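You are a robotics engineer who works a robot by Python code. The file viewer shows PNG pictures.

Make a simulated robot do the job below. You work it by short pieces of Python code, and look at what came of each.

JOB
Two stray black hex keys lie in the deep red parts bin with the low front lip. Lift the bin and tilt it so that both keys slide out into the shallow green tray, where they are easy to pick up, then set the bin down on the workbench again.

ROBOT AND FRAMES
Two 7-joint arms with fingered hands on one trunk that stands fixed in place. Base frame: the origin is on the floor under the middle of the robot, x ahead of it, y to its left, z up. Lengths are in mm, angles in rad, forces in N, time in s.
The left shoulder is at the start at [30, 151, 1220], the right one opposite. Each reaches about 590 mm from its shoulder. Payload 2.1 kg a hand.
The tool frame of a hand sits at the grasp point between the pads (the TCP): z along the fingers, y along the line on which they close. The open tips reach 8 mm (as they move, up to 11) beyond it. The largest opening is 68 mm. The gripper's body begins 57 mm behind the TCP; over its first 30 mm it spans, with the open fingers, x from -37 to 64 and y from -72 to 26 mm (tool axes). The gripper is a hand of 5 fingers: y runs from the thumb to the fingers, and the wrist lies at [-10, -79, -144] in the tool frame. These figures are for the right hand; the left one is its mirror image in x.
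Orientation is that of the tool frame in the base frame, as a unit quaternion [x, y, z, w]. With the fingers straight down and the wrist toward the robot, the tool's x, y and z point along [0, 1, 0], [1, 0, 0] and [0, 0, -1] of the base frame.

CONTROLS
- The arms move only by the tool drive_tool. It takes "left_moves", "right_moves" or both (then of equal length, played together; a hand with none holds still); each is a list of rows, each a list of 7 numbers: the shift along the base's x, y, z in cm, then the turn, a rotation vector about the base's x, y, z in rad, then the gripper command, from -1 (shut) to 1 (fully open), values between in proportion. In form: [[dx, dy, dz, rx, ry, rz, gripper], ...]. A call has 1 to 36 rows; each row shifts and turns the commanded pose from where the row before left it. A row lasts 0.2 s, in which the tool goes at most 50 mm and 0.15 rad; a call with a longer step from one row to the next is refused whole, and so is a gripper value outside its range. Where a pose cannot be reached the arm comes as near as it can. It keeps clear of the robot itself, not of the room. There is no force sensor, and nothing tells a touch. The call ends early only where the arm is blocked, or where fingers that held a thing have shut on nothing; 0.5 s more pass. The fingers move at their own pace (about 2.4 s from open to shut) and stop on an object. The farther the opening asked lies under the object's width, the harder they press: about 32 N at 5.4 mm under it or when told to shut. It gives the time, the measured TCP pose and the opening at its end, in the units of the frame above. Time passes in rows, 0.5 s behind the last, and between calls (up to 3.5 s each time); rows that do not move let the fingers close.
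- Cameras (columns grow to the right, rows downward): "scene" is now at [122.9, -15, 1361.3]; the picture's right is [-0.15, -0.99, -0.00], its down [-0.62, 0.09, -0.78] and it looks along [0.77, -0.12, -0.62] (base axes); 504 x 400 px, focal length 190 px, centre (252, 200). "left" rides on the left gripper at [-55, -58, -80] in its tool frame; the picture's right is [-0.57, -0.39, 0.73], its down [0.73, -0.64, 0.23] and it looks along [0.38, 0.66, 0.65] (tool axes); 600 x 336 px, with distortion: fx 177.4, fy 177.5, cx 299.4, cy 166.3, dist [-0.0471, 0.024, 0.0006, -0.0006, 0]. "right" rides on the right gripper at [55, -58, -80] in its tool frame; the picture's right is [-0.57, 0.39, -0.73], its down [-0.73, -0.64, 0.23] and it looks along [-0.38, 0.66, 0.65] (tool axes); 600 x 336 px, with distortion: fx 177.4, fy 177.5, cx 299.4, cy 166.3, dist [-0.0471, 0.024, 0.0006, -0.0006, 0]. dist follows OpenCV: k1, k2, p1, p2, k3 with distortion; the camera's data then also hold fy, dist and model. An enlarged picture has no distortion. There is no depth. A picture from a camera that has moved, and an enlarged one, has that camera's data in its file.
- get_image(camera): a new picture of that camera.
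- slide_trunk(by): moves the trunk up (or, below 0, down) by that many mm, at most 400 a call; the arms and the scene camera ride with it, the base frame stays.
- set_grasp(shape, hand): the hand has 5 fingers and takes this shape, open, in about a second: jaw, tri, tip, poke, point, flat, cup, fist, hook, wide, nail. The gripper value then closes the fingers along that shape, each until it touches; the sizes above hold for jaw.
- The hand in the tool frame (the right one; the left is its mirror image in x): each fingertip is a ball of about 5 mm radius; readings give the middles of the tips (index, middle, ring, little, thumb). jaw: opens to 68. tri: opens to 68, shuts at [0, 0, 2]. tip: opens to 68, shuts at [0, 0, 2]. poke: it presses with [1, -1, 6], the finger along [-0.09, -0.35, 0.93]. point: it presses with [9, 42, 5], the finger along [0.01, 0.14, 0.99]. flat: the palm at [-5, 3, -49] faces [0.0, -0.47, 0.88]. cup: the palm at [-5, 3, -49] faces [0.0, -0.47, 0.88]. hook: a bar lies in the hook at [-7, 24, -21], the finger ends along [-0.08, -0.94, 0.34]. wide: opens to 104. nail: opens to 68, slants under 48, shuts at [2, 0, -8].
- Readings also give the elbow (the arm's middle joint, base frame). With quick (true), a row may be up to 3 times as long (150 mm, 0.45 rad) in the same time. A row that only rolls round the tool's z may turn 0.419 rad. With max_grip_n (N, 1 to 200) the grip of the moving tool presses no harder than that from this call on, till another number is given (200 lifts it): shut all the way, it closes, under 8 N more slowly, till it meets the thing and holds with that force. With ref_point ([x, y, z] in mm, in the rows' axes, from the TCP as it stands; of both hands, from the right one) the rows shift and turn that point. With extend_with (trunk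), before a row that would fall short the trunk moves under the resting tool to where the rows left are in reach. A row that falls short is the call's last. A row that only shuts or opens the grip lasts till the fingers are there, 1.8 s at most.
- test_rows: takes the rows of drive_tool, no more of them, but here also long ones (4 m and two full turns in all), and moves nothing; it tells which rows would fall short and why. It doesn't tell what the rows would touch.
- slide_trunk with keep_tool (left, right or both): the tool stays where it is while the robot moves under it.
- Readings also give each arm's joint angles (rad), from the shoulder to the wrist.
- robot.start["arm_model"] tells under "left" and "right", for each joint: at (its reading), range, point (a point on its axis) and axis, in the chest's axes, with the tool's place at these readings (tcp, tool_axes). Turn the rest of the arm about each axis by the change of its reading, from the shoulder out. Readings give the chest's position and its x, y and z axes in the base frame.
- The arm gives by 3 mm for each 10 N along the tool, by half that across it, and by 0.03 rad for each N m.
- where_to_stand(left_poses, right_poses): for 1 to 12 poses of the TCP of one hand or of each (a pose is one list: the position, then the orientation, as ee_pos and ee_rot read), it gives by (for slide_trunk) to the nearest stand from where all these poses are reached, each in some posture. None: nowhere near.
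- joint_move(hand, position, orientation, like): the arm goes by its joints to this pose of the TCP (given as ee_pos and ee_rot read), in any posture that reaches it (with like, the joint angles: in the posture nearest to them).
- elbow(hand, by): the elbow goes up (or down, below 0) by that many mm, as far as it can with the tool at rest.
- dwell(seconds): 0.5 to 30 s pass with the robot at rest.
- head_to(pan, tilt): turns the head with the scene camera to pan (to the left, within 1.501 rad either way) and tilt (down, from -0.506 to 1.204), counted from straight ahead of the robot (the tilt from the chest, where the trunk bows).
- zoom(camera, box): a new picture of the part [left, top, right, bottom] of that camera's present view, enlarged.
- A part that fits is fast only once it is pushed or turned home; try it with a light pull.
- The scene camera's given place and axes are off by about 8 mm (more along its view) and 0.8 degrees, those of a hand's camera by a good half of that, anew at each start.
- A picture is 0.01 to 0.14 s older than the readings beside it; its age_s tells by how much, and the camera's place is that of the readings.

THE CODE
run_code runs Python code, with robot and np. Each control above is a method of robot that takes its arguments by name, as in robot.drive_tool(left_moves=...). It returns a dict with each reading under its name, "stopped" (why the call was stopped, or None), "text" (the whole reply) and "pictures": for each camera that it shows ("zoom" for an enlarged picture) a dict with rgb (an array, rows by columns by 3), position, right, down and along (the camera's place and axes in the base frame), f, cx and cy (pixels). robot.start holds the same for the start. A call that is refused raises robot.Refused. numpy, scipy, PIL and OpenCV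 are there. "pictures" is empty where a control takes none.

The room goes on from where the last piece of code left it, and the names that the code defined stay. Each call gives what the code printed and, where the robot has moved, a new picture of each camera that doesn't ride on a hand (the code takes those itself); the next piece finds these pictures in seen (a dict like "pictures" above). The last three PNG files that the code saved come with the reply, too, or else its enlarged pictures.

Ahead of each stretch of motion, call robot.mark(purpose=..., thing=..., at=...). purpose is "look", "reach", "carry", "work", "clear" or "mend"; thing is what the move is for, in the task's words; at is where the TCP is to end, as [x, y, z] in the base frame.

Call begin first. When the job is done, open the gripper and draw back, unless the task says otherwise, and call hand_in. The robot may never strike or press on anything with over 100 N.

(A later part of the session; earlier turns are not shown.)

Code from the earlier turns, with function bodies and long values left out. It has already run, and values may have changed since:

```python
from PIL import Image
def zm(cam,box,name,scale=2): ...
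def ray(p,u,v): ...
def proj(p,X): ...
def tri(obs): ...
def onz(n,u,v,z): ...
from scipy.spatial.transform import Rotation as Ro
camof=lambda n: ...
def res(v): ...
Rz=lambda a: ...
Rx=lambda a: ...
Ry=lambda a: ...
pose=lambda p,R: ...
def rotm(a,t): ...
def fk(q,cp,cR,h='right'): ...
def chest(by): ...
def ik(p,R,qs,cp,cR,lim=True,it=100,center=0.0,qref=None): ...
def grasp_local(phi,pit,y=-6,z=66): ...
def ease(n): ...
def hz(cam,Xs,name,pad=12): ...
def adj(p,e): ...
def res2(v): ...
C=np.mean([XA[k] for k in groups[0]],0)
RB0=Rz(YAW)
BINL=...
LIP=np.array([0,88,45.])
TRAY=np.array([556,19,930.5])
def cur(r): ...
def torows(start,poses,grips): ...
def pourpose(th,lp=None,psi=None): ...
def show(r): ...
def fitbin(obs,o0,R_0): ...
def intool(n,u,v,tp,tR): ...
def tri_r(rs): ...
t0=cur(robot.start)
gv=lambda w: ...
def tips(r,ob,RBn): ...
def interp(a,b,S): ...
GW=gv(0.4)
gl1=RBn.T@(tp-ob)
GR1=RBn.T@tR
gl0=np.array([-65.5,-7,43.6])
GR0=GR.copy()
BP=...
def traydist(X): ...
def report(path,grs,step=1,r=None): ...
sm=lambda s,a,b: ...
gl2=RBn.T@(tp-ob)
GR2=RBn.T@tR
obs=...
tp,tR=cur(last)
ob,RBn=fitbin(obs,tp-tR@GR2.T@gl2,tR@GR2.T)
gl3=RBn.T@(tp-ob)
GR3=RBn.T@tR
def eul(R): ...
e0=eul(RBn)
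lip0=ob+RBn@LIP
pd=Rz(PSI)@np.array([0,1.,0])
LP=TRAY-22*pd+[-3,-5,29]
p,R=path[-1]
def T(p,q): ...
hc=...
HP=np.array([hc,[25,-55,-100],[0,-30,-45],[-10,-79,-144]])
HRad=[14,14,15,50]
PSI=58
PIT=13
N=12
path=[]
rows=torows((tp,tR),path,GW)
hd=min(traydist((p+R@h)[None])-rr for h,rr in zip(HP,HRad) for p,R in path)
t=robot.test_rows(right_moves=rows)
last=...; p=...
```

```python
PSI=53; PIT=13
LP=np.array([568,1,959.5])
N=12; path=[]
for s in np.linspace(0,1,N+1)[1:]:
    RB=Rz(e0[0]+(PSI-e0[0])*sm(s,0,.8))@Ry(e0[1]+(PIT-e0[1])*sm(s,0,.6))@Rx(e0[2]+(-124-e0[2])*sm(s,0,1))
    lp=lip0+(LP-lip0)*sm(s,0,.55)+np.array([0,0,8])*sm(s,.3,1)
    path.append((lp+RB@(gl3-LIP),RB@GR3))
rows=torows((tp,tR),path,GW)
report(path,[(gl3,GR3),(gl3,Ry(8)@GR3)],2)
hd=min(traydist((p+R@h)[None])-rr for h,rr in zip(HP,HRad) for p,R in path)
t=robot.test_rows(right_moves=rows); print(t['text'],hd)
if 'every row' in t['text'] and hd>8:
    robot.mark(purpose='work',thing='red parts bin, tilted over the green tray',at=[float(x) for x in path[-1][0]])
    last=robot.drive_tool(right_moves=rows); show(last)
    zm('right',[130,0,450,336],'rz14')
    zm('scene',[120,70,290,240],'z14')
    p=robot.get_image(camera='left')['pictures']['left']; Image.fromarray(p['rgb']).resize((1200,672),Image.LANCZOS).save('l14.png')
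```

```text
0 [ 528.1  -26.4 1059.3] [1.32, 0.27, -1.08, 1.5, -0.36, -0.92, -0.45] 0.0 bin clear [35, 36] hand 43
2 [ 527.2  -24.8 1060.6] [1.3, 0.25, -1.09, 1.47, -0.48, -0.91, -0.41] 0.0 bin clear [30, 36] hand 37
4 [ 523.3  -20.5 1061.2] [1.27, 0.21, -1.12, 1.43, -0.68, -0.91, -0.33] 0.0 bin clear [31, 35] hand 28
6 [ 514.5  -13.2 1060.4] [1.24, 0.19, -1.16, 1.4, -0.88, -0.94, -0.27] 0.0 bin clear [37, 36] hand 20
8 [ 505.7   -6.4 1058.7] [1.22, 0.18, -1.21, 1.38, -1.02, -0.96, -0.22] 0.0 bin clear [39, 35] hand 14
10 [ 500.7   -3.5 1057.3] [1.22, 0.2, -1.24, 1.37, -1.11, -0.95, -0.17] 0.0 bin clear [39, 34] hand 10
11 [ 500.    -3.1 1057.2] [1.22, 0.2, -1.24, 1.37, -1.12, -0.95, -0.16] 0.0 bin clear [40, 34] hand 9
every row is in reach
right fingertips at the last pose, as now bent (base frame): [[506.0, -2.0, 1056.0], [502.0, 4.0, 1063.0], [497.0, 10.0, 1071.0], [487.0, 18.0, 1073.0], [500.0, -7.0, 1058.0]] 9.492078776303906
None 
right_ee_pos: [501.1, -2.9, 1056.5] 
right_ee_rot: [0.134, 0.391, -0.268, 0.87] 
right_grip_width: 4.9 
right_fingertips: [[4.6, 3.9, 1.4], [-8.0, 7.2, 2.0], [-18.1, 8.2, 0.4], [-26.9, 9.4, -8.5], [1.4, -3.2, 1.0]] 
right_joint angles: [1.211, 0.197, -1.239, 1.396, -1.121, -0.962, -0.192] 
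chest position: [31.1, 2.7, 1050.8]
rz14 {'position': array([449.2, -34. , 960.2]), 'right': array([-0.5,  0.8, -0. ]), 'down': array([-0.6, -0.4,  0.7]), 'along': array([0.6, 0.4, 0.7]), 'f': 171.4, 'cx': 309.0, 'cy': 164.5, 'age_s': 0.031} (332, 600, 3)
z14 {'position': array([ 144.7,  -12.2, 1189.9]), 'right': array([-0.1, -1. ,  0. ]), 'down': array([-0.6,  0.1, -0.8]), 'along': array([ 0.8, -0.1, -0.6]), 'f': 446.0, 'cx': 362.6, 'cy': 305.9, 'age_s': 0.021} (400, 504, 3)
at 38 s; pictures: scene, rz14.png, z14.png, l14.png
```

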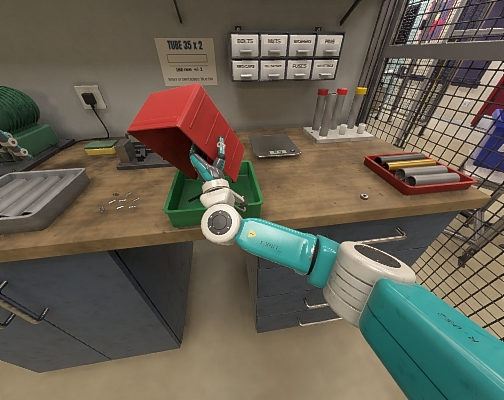

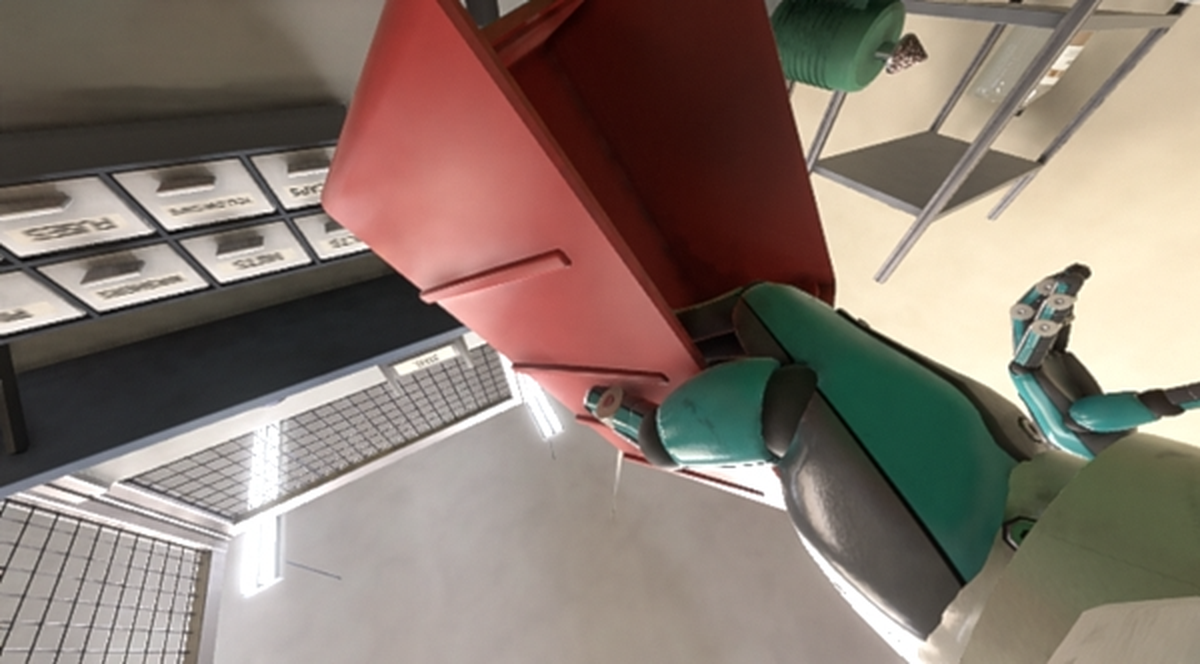

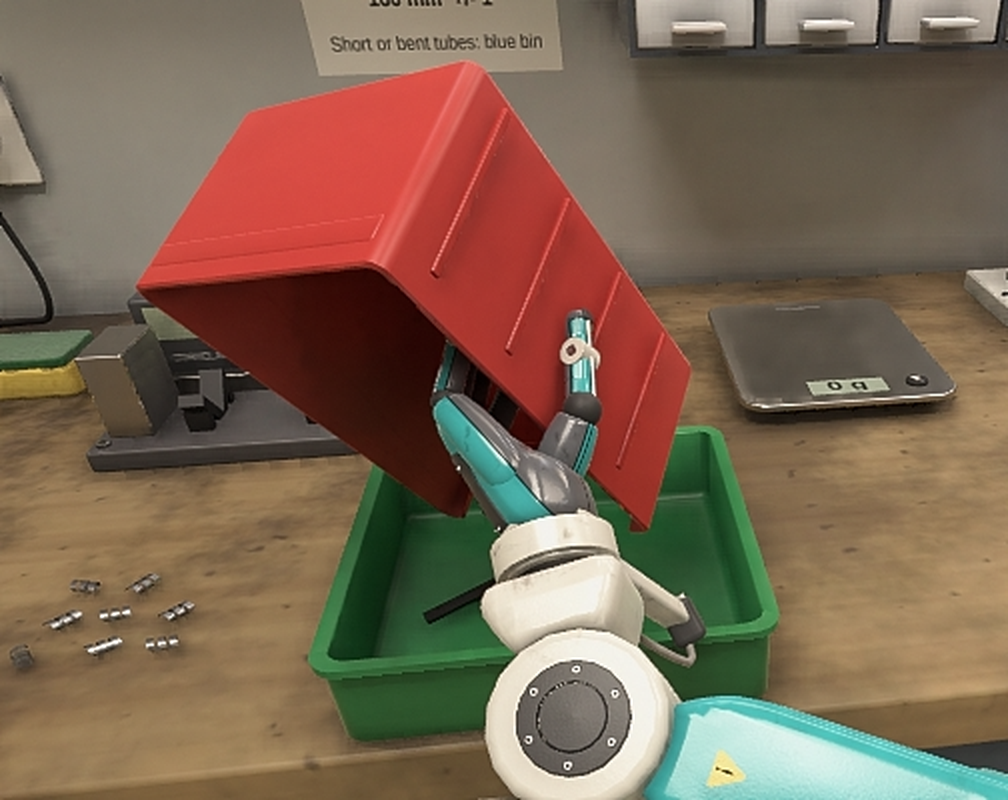

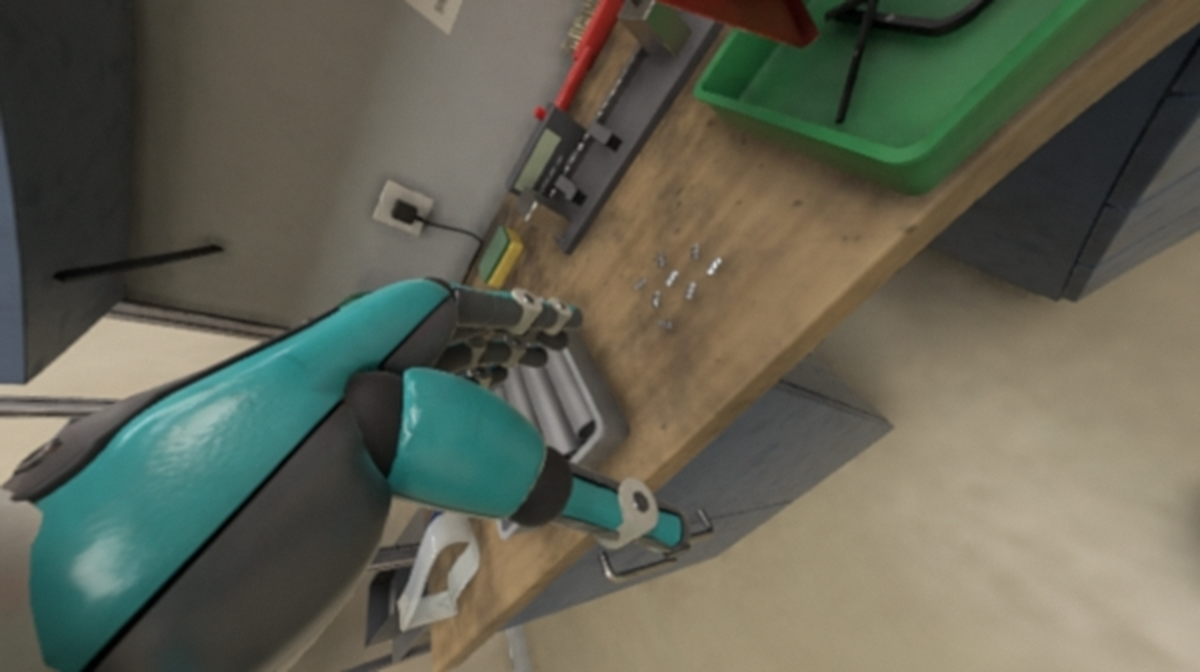

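```python
zm('left',[370,0,530,90],'lz14')
tp,tR=cur(last)
GRm=interp((gl1,GR1),(gl0,GR0),[0.35])[0][1]; glm=(gl1+gl0)/2
Cend=C+[0,-8,0]
pend=Cend+RB0@glm+[0,0,28]; Rend=RB0@GRm
ea=eul(tR@GRm.T); eb=eul(RB0); print(ea,eb,pend)
N=28; path=[]
for s in np.linspace(0,1,N+1)[1:]:
    RB=Rz(ea[0]+(eb[0]-ea[0])*sm(s,.1,.85))@Ry(ea[1]+(eb[1]-ea[1])*sm(s,0.1,.85))@Rx(ea[2]+(eb[2]-ea[2])*sm(s,0,.86))
    p=tp+(pend-tp)*sm(s,0.03,.82)
    p[2]=tp[2]+14*sm(s,0,.25)+(1008-tp[2]-14)*sm(s,.35,.8)+(pend[2]-1008)*sm(s,.68,1)
    path.append((p,RB@GRm))
rows=torows((tp,tR),path,GW)
print(max(np.linalg.norm(x[3:6]) for x in rows),max(np.linalg.norm(x[:3]) for x in rows))
report(path,[(gl3,GR3),(gl2,GR2),(gl1,GR1),(gl0,GR0)])
print(robot.test_rows(right_moves=rows)['text'])
```

```text
lz14 {'position': array([ 341.8,  211.2, 1149. ]), 'right': array([-0.4, -0.6, -0.7]), 'down': array([-0.6,  0.7, -0.2]), 'along': array([ 0.7,  0.4, -0.6]), 'f': 628.7, 'cx': -238.1, 'cy': 604.0, 'age_s': 0.039} (332, 600, 3)
[  49.1  -14.2 -132.7] [-6.8  0.   0. ] [ 522.3 -208.1  953. ]
0.15187161556376402 1.5009529006683144
0 [ 501.1   -2.9 1057.3] [1.22, 0.19, -1.23, 1.36, -1.12, -0.95, -0.16] 0.0 bin clear [39, 49, 75, 49] hand 9
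1 [ 501.3   -4.5 1059.3] [1.22, 0.2, -1.22, 1.39, -1.07, -0.94, -0.19] 0.0 bin clear [39, 51, 76, 50] hand 13
2 [ 501.7   -8.4 1062. ] [1.21, 0.22, -1.19, 1.44, -1.0, -0.94, -0.22] 0.0 bin clear [40, 52, 77, 51] hand 19
3 [ 502.3  -14.3 1065. ] [1.22, 0.24, -1.16, 1.5, -0.9, -0.94, -0.27] 0.0 bin clear [41, 52, 77, 53] hand 26
4 [ 503.1  -21.9 1067.7] [1.22, 0.25, -1.12, 1.55, -0.77, -0.96, -0.33] 0.0 bin clear [42, 49, 73, 56] hand 35
5 [ 504.   -31.2 1069.7] [1.23, 0.27, -1.07, 1.6, -0.64, -1.01, -0.39] 0.0 bin clear [41, 46, 68, 57] hand 45
6 [ 505.1  -41.8 1070.5] [1.24, 0.27, -1.02, 1.63, -0.51, -1.06, -0.43] 0.0 bin clear [42, 43, 62, 53] hand 55
7 [ 506.3  -53.5 1070.5] [1.25, 0.28, -0.97, 1.66, -0.38, -1.13, -0.46] 0.0 bin clear [42, 44, 56, 48] hand 66
8 [ 507.6  -66.1 1070.5] [1.27, 0.28, -0.91, 1.66, -0.26, -1.2, -0.48] 0.0 bin clear [38, 40, 49, 43] hand 77
9 [ 509.   -79.3 1070.5] [1.29, 0.27, -0.84, 1.65, -0.15, -1.28, -0.48] 0.0 bin clear [36, 36, 44, 39] hand 89
10 [ 510.4  -93.  1068.9] [1.31, 0.26, -0.77, 1.61, -0.06, -1.35, -0.47] 0.0 bin clear [34, 33, 40, 36] hand 100
11 [ 511.8 -106.9 1065.4] [1.33, 0.25, -0.69, 1.57, 0.01, -1.4, -0.45] 0.0 bin clear [32, 29, 36, 33] hand 109
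12 [ 513.3 -120.8 1060.5] [1.35, 0.24, -0.62, 1.51, 0.07, -1.45, -0.41] 0.0 bin clear [31, 26, 33, 30] hand 116
13 [ 514.7 -134.4 1054.3] [1.36, 0.24, -0.55, 1.45, 0.12, -1.49, -0.37] 0.0 bin clear [30, 24, 31, 28] hand 122
14 [ 516.  -147.5 1047.4] [1.37, 0.24, -0.48, 1.39, 0.16, -1.51, -0.33] 0.0 bin clear [30, 23, 30, 26] hand 127
15 [ 517.3 -160.  1040. ] [1.37, 0.24, -0.41, 1.33, 0.19, -1.52, -0.28] 0.0 bin clear [31, 24, 29, 26] hand 130
16 [ 518.5 -171.5 1032.6] [1.38, 0.25, -0.35, 1.28, 0.22, -1.52, -0.23] 0.0 bin clear [33, 25, 31, 28] hand 134
17 [ 519.6 -181.8 1025.5] [1.37, 0.25, -0.29, 1.24, 0.24, -1.52, -0.18] 0.0 bin clear [35, 27, 33, 30] hand 137
18 [ 520.5 -190.7 1019.2] [1.37, 0.26, -0.23, 1.2, 0.26, -1.51, -0.13] 0.0 bin clear [38, 31, 35, 34] hand 140
19 [ 521.3 -198.1 1012.2] [1.36, 0.27, -0.19, 1.17, 0.27, -1.49, -0.09] 0.0 bin clear [40, 33, 37, 36] hand 142
20 [ 521.8 -203.6 1003.4] [1.33, 0.28, -0.15, 1.16, 0.29, -1.48, -0.05] 0.0 bin clear [39, 34, 37, 36] hand 141
21 [ 522.2 -207.   994.2] [1.3, 0.28, -0.12, 1.16, 0.3, -1.46, -0.02] 0.0 bin clear [37, 32, 36, 34] hand 134
22 [ 522.3 -208.1  985.3] [1.27, 0.28, -0.1, 1.17, 0.3, -1.44, -0.0] 0.0 bin clear [33, 28, 34, 31] hand 125
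23 [ 522.3 -208.1  976.1] [1.24, 0.29, -0.09, 1.19, 0.31, -1.43, 0.01] 0.0 bin clear [29, 22, 31, 29] hand 116
24 [ 522.3 -208.1  967.4] [1.21, 0.29, -0.09, 1.2, 0.31, -1.41, 0.01] 0.0 bin clear [25, 15, 30, 25] hand 107
25 [ 522.3 -208.1  960. ] [1.19, 0.29, -0.08, 1.2, 0.31, -1.39, 0.01] 0.0 bin clear [21, 13, 27, 25] hand 100
26 [ 522.3 -208.1  954.9] [1.17, 0.29, -0.08, 1.21, 0.31, -1.38, 0.01] 0.0 bin clear [19, 12, 22, 25] hand 95
27 [ 522.3 -208.1  953. ] [1.16, 0.29, -0.08, 1.21, 0.31, -1.38, 0.01] 0.0 bin clear [18, 11, 20, 25] hand 93
every row is in reach
right fingertips at the last pose, as now bent (base frame): [[528.0, -203.0, 953.0], [530.0, -216.0, 954.0], [530.0, -226.0, 956.0], [529.0, -236.0, 963.0], [520.0, -207.0, 953.0]]
at 38 s; pictures: scene, lz14.png
```

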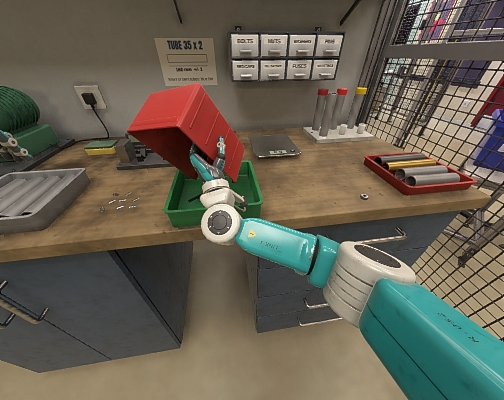

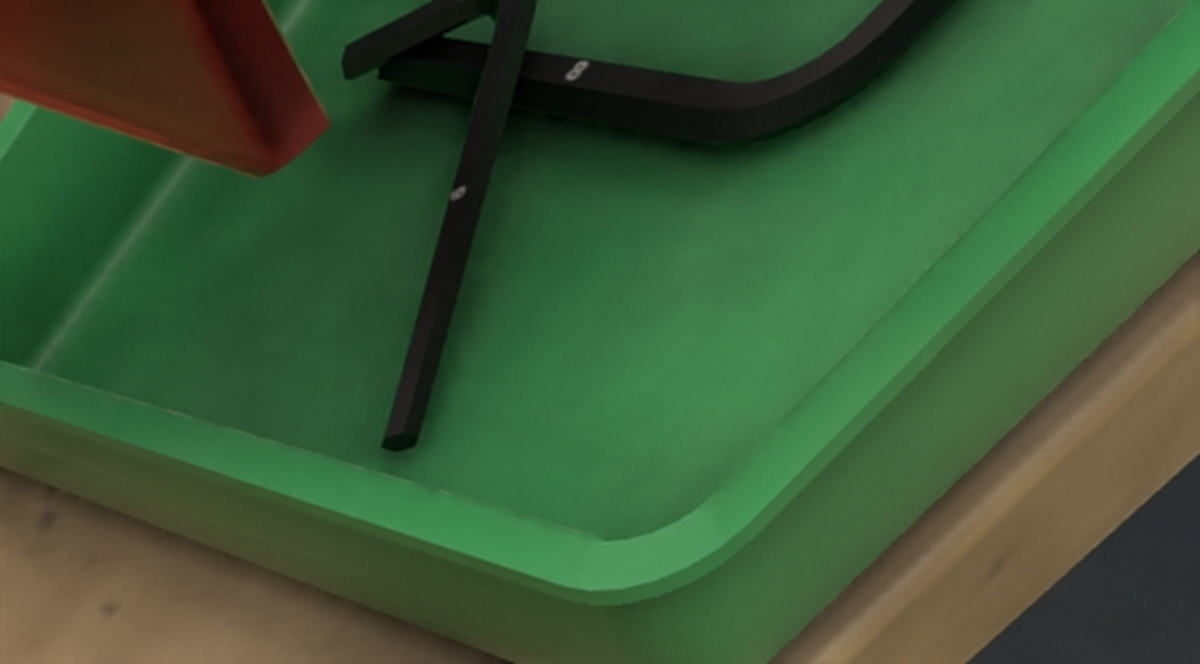

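```python
N=30; path=[]
for s in np.linspace(0,1,N+1)[1:]:
    RB=Rz(ea[0]+(eb[0]-ea[0])*sm(s,.1,.85))@Ry(ea[1]+(eb[1]-ea[1])*sm(s,0.1,.85))@Rx(ea[2]+(eb[2]-ea[2])*sm(s,0,.86))
    p=tp+(pend-tp)*sm(s,0.03,.82)
    p[2]=tp[2]+14*sm(s,0,.25)+(1008-tp[2]-14)*sm(s,.35,.8)+(pend[2]-1008)*sm(s,.68,1)
    path.append((p,RB@GRm))
rows=torows((tp,tR),path,GW)
robot.mark(purpose='carry',thing='red parts bin',at=[float(pend[0]),float(pend[1]),925.0])
last=robot.drive_tool(right_moves=rows); show(last)
zm('right',[130,0,450,336],'rz15')
zm('scene',[245,115,355,210],'z15')
zm('scene',[160,150,270,235],'z15t')
```

```text
None 
right_ee_pos: [520.1, -207.9, 954.3] 
right_ee_rot: [0.71, 0.694, 0.091, 0.074] 
right_grip_width: 4.9 
right_fingertips: [[4.5, 4.2, 2.3], [-6.8, 5.2, 1.0], [-18.3, 6.5, 0.4], [-28.9, 11.3, -8.9], [0.8, -3.0, 0.2]] 
right_joint angles: [1.14, 0.284, -0.077, 1.281, 0.297, -1.415, 0.024] 
chest position: [30.5, 1.2, 1050.7]
rz15 {'position': array([ 448.9, -153.4, 1020.4]), 'right': array([ 0.2, -0.6,  0.8]), 'down': array([-0.6, -0.7, -0.4]), 'along': array([ 0.8, -0.4, -0.5]), 'f': 171.4, 'cx': 309.0, 'cy': 164.5, 'age_s': 0.033} (332, 600, 3)
z15 {'position': array([ 144.8,  -13.4, 1190.1]), 'right': array([-0.1, -1. ,  0. ]), 'down': array([-0.6,  0.1, -0.8]), 'along': array([ 0.8, -0.1, -0.6]), 'f': 798.1, 'cx': 49.9, 'cy': 357.9, 'age_s': 0.022} (400, 504, 3)
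z15t {'position': array([ 144.8,  -13.4, 1190.1]), 'right': array([-0.1, -1. ,  0. ]), 'down': array([-0.6,  0.1, -0.8]), 'along': array([ 0.8, -0.1, -0.6]), 'f': 868.4, 'cx': 421.5, 'cy': 234.4, 'age_s': 0.022} (400, 504, 3)
at 45 s; pictures: scene, rz15.png, z15.png, z15t.png
```

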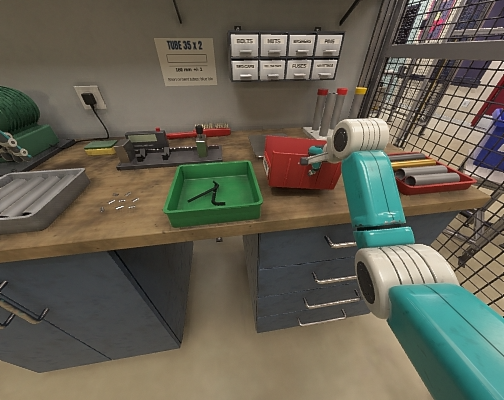

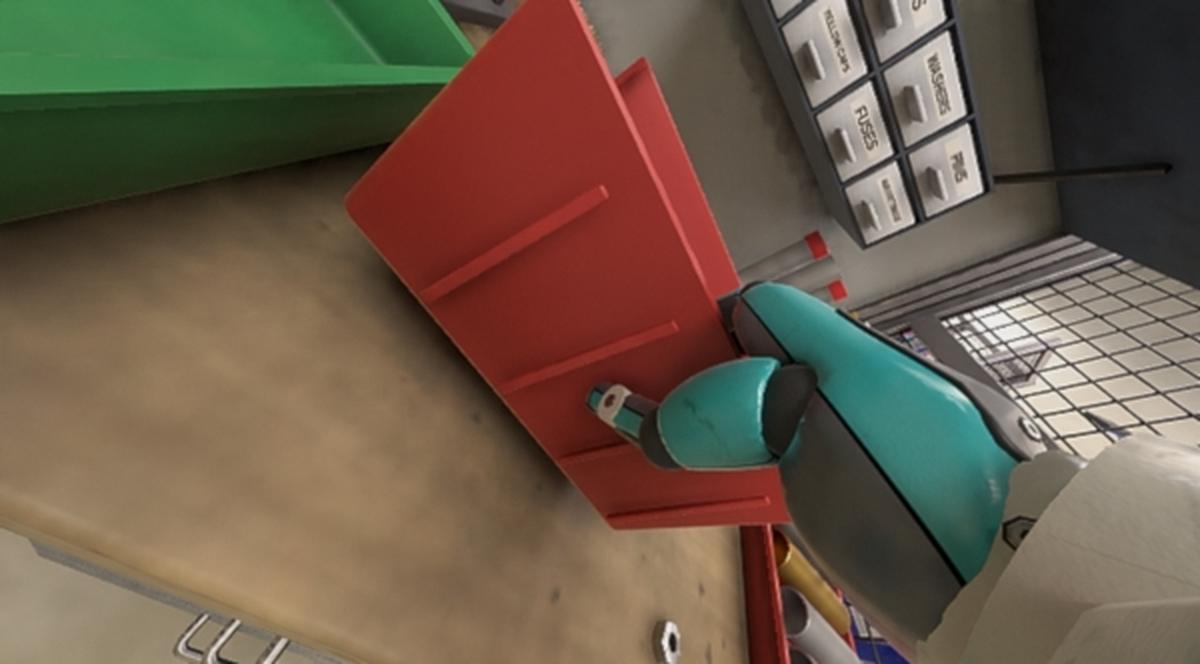

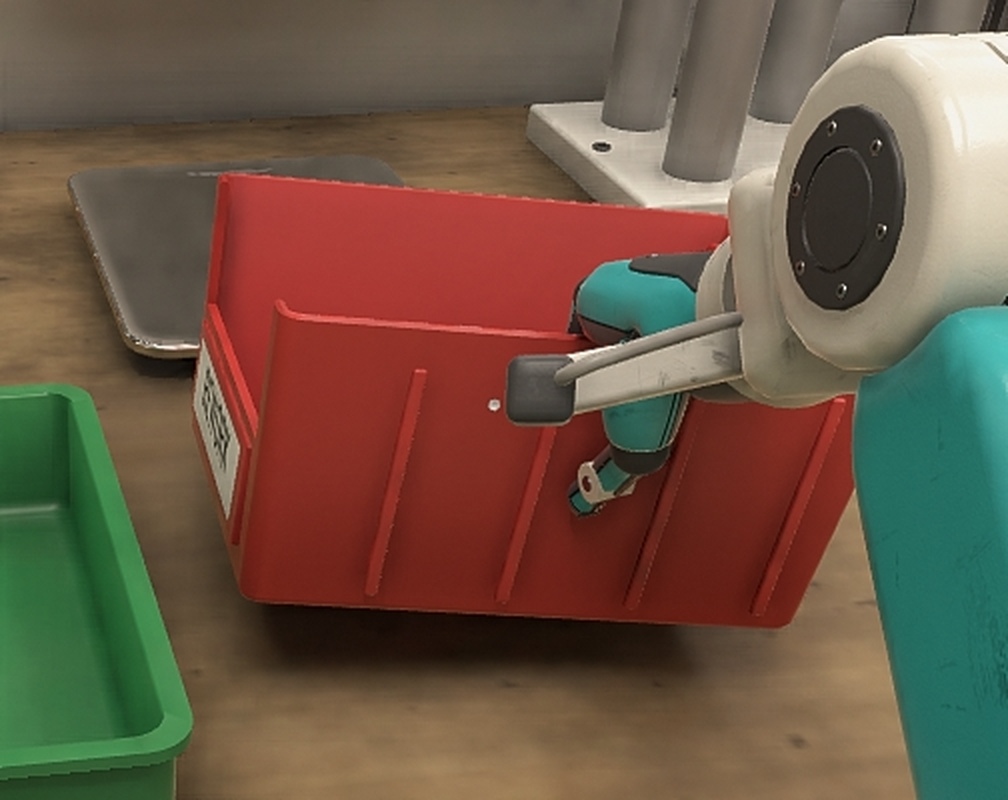

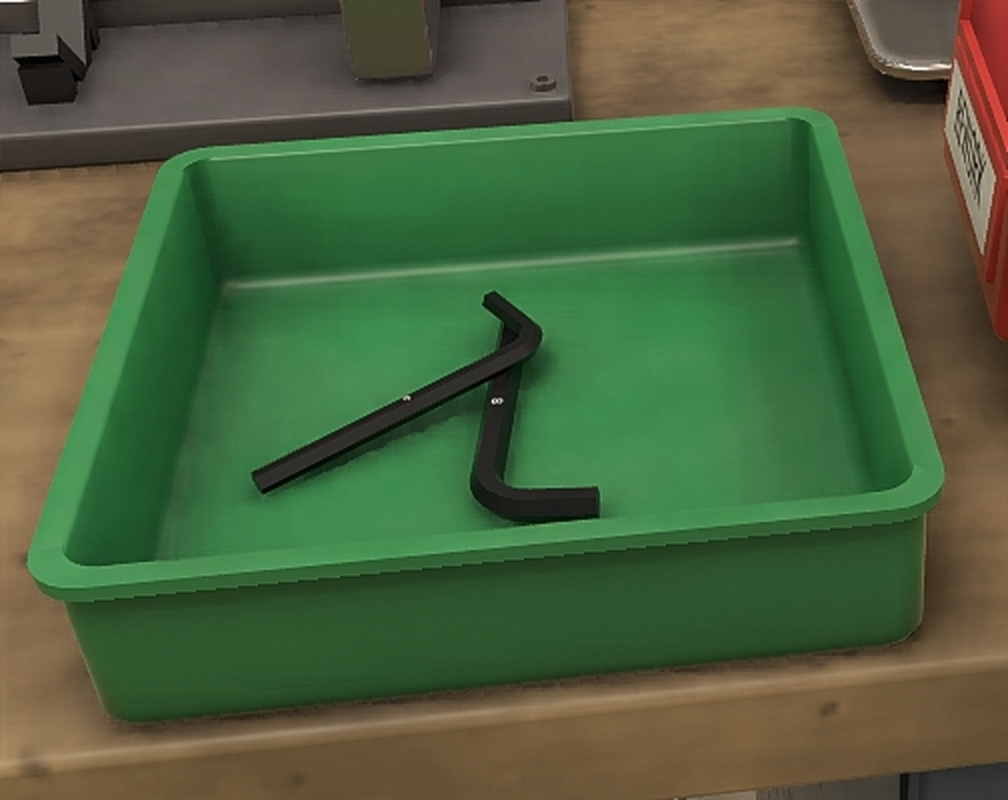

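```python
obs=[('rib1 top','rz15',604,190),('rib2 top','rz15',676,326),('rib4 top','rz15',768,500),('bot near front','rz15',344,202),('top far front','rz15',644,58),('bot near back','rz15',612,530),
('top near front','z15',286,318),('top far front','z15',224,175),('rib1 top','z15',420,371),('rib4 top','z15',840,399),('bot near front','z15',246,599),('bot near back','z15',787,627)]
tp,tR=cur(last)
ob,RBn=fitbin(obs,Cend+[0,0,25],RB0); tips(last,ob,RBn)
gl4=RBn.T@(tp-ob); GR4=RBn.T@tR
e0=eul(RBn)
RBf=Rz(float(np.clip(e0[0],-10,-4)))
of=np.array([586,-208,881.0])
Gf=(of+RBf@gl4,RBf@GR4); print(Gf[0])
path=interp((tp,tR),Gf,ease(7)[1:])
rows=torows((tp,tR),path,GW)
t=robot.test_rows(right_moves=rows); print(t['text'])
if 'every row' in t['text'] and 920<Gf[0][2]<930:
    robot.mark(purpose='carry',thing='red parts bin',at=[float(x) for x in Gf[0]])
    last=robot.drive_tool(right_moves=rows); show(last)
    zm('right',[130,0,450,336],'rz16')
    zm('scene',[245,115,355,210],'z16')
```

```text
bin [ 585.7 -201.9  908.4] yaw,pitch,roll [-4.1  2.8  6.2] res [ 0.1  0.5 -0.   0.3  0.1  0.8 -1.2  1.5  0.6  1.9 -0.2 -0.3 -0.8 -0.2
 -1.7 -0.5 -0.1 -0.6  0.2 -0.6 -0.1  0.1 -0.9 -0.3]
tcp [-67.1  -5.9  43.6]
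[-62.7  -1.3  42.2]
[-61.5 -12.4  44.6]
[-59.8 -23.7  46.5]
[-57.2 -33.3  57.6]
[-70.   -5.4  42.5]
[[ 531.5 -111.4  920.7]
 [ 653.  -120.   914.8]
 [ 639.8 -292.5  896.1]
 [ 518.3 -283.9  902. ]]
rim in tool [ 21.9  18.6 -41.9]
rim in tool [ -7.9  16.4 -39.9]
rim in tool [-37.8  14.2 -37.9]
[ 518.6 -209.1  924.6]
every row is in reach
right fingertips at the last pose, as now bent (base frame): [[527.0, -205.0, 924.0], [526.0, -217.0, 926.0], [526.0, -227.0, 928.0], [529.0, -237.0, 939.0], [518.0, -209.0, 924.0]]
None 
right_ee_pos: [521.5, -209.9, 926.3] 
right_ee_rot: [0.703, 0.697, 0.066, 0.125] 
right_grip_width: 4.4 
right_fingertips: [[8.9, 3.9, 1.9], [-6.5, 4.9, 0.6], [-18.3, 6.5, 0.4], [-26.3, 11.2, -9.6], [-0.3, -2.7, 0.7]] 
right_joint angles: [1.023, 0.29, -0.12, 1.353, 0.227, -1.316, 0.017] 
chest position: [30.2, 1.4, 1050.7]
rz16 {'position': array([ 443.7, -147.2,  983. ]), 'right': array([ 0.2, -0.5,  0.8]), 'down': array([-0.6, -0.8, -0.3]), 'along': array([ 0.8, -0.4, -0.4]), 'f': 171.4, 'cx': 309.0, 'cy': 164.5, 'age_s': 0.037} (332, 600, 3)
z16 {'position': array([ 144.4,  -13.1, 1190.2]), 'right': array([-0.1, -1. ,  0. ]), 'down': array([-0.6,  0.1, -0.8]), 'along': array([ 0.8, -0.1, -0.6]), 'f': 798.1, 'cx': 49.9, 'cy': 357.9, 'age_s': 0.027} (400, 504, 3)
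at 47 s; pictures: scene, rz16.png, z16.png
```

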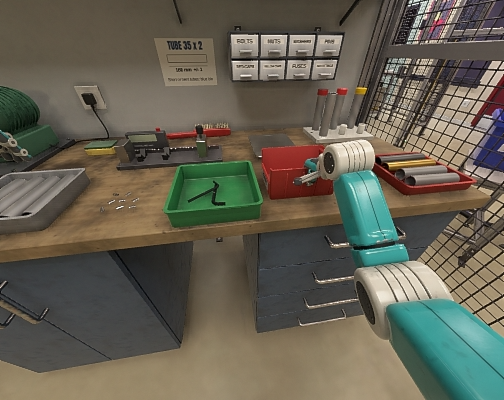

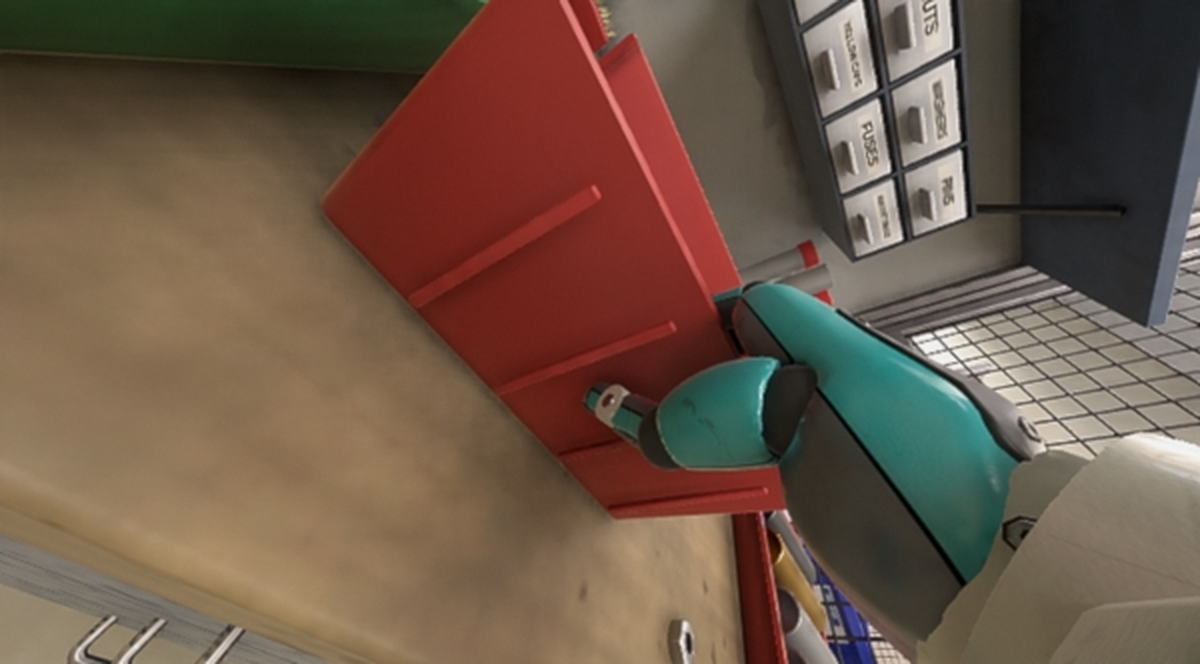

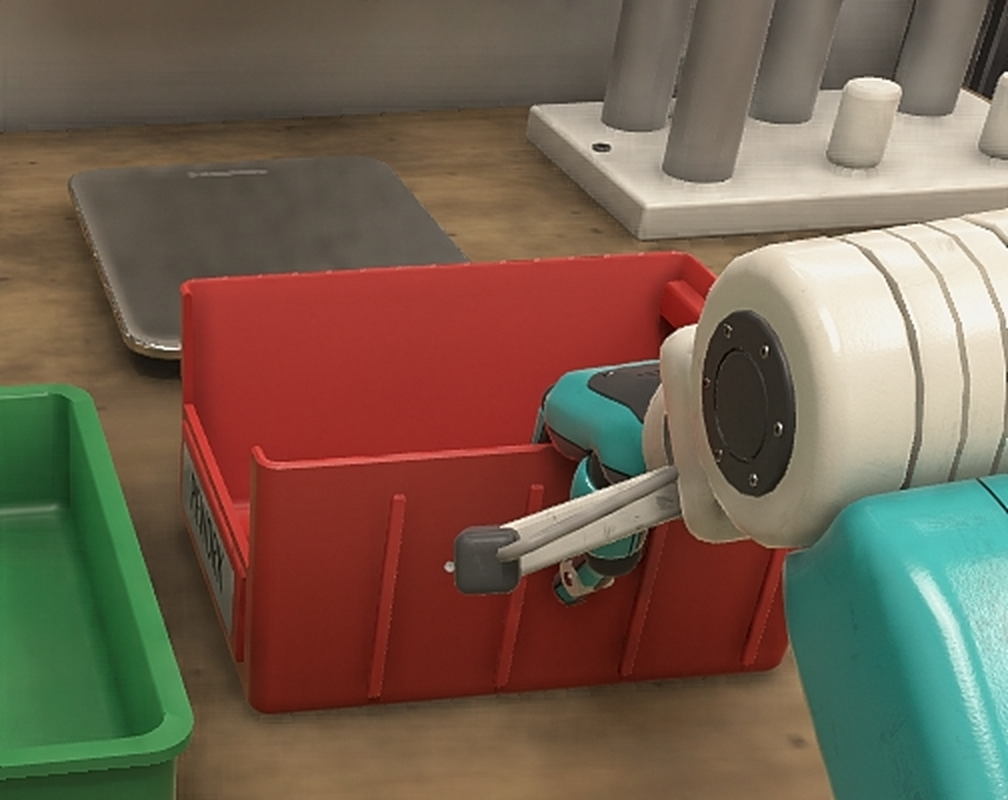

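```python
obs=[('rib1 top','rz16',596,191),('rib2 top','rz16',673,326),('rib4 top','rz16',766,491),('bot near front','rz16',321,206),('top far front','rz16',635,34),('bot near back','rz16',614,519),
('top near front','z16',260,468),('top far front','z16',188,281),('top far back','z16',685,253),('rib1 top','z16',399,496),('bot near front','z16',254,711),('bot near back','z16',778,668)]
ob,RBn=fitbin(obs,of,RBf); tips(last,ob,RBn)
if (ob+BINL[:4]@RBn.T)[:,2].max()<885:
    tp,tR=cur(last)
    end=np.array([425,-235,1040.])
    robot.mark(purpose='clear',thing='red parts bin',at=[float(x) for x in end])
    path=[(tp,tR)]
    for s in np.linspace(0,1,11)[1:]:
        p=tp+(end-tp)*sm(s,.42,1); p[2]=tp[2]+(end[2]-tp[2])*sm(s,0,.8); path.append((p,tR))
    rows=torows((tp,tR),path,[gv(48)]+[gv(56),gv(62)]+[1]*8)
    t=robot.test_rows(right_moves=rows); print(t['text'])
    if 'every row' in t['text']:
        last=robot.drive_tool(right_moves=rows); show(last)
        zm('scene',[155,110,355,240],'z17')
        zm('right',[20,0,420,260],'rz17')
```

```text
bin [ 584.2 -202.1  882.8] yaw,pitch,roll [-0.7 -0.2 -0. ] res [ 0.5 -0.1  0.5  0.2  0.4  0.4 -0.2  0.2  0.9  1.9 -0.4 -0.4  0.1 -0.2
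 -2.4  0.2 -0.1 -0.9 -0.5  0.1  0.2  1.  -0.7  0.4]
tcp [-62.4  -8.5  43.7]
[-58.1   0.3  42.2]
[-57.6 -15.   45. ]
[-56.2 -26.7  46.5]
[-54.4 -33.8  58. ]
[-64.9  -8.9  42.4]
[[ 524.2 -114.4  882.5]
 [ 646.2 -115.9  883. ]
 [ 644.2 -289.9  883.1]
 [ 522.2 -288.4  882.6]]
rim in tool [ 24.9  12.3 -43.8]
rim in tool [ -5.   11.8 -41.4]
rim in tool [-34.9  11.4 -39. ]
every row is in reach
right fingertips at the last pose, as now bent (base frame): [[429.0, -227.0, 1037.0], [430.0, -241.0, 1040.0], [430.0, -253.0, 1042.0], [432.0, -261.0, 1053.0], [422.0, -234.0, 1037.0]]
None 
right_ee_pos: [423.5, -233.5, 1040.3] 
right_ee_rot: [0.703, 0.697, 0.066, 0.124] 
right_grip_width: 66.7 
right_fingertips: [[4.0, 37.7, 3.0], [-6.8, 39.0, 3.3], [-18.1, 38.5, 0.5], [-27.6, 35.5, -11.0], [-0.2, -39.1, 1.1]] 
right_joint angles: [1.148, 0.424, 0.026, 1.862, 0.382, -1.963, 0.024] 
chest position: [31.1, 0.8, 1051.0]
z17 {'position': array([ 143.9,  -13.4, 1190.2]), 'right': array([-0.1, -1. ,  0. ]), 'down': array([-0.6,  0.1, -0.8]), 'along': array([ 0.8, -0.1, -0.6]), 'f': 477.6, 'cx': 244.4, 'cy': 263.0, 'age_s': 0.02} (400, 504, 3)
rz17 {'position': array([ 348.4, -171.4, 1096.9]), 'right': array([ 0.2, -0.5,  0.8]), 'down': array([-0.6, -0.8, -0.3]), 'along': array([ 0.8, -0.4, -0.4]), 'f': 221.4, 'cx': 392.6, 'cy': 212.4, 'age_s': 0.03} (332, 600, 3)
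at 50 s; pictures: scene, z17.png, rz17.png
```

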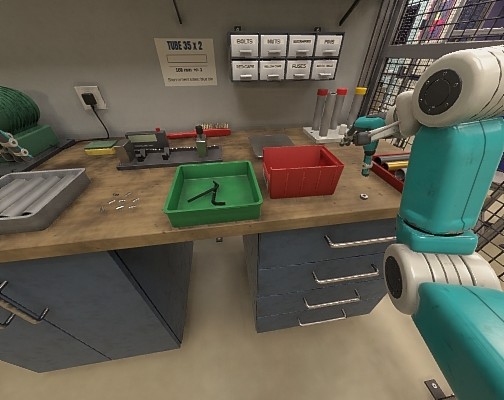

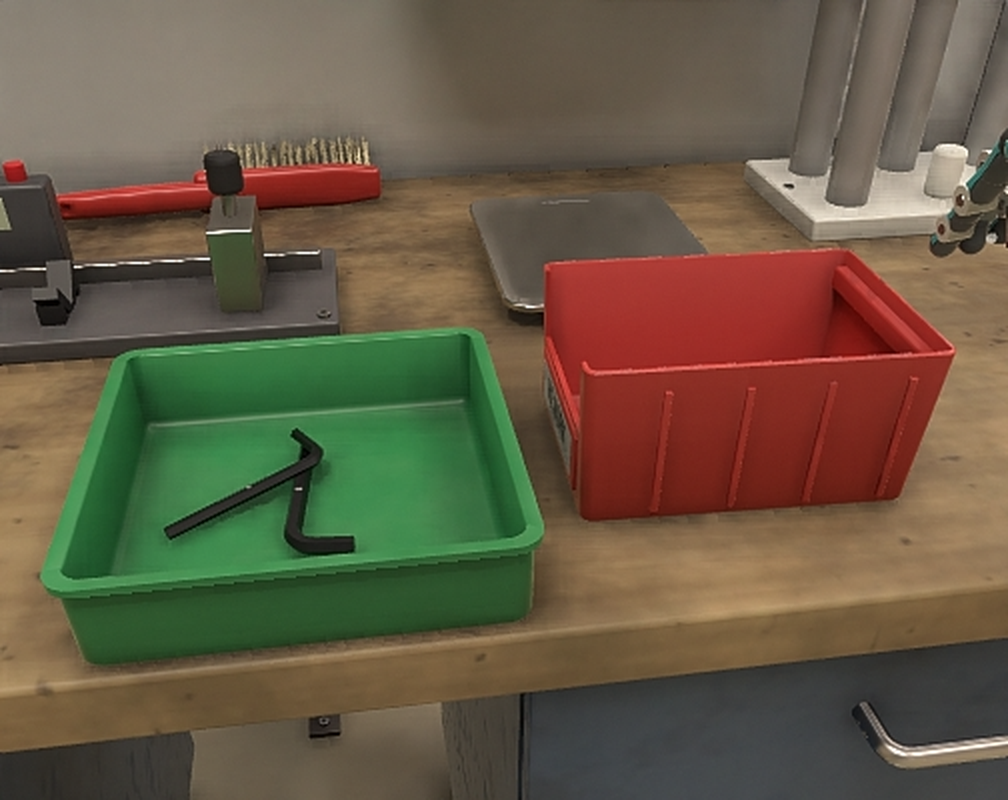

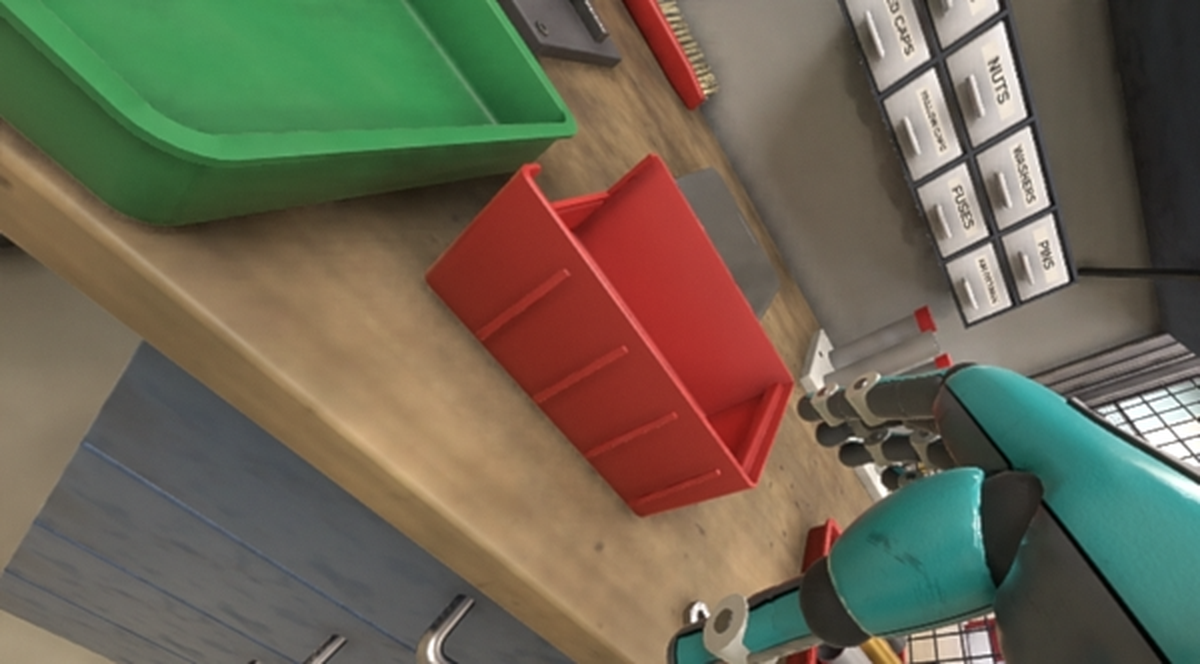

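Request:
hand_in()

```text
Handed in.
```

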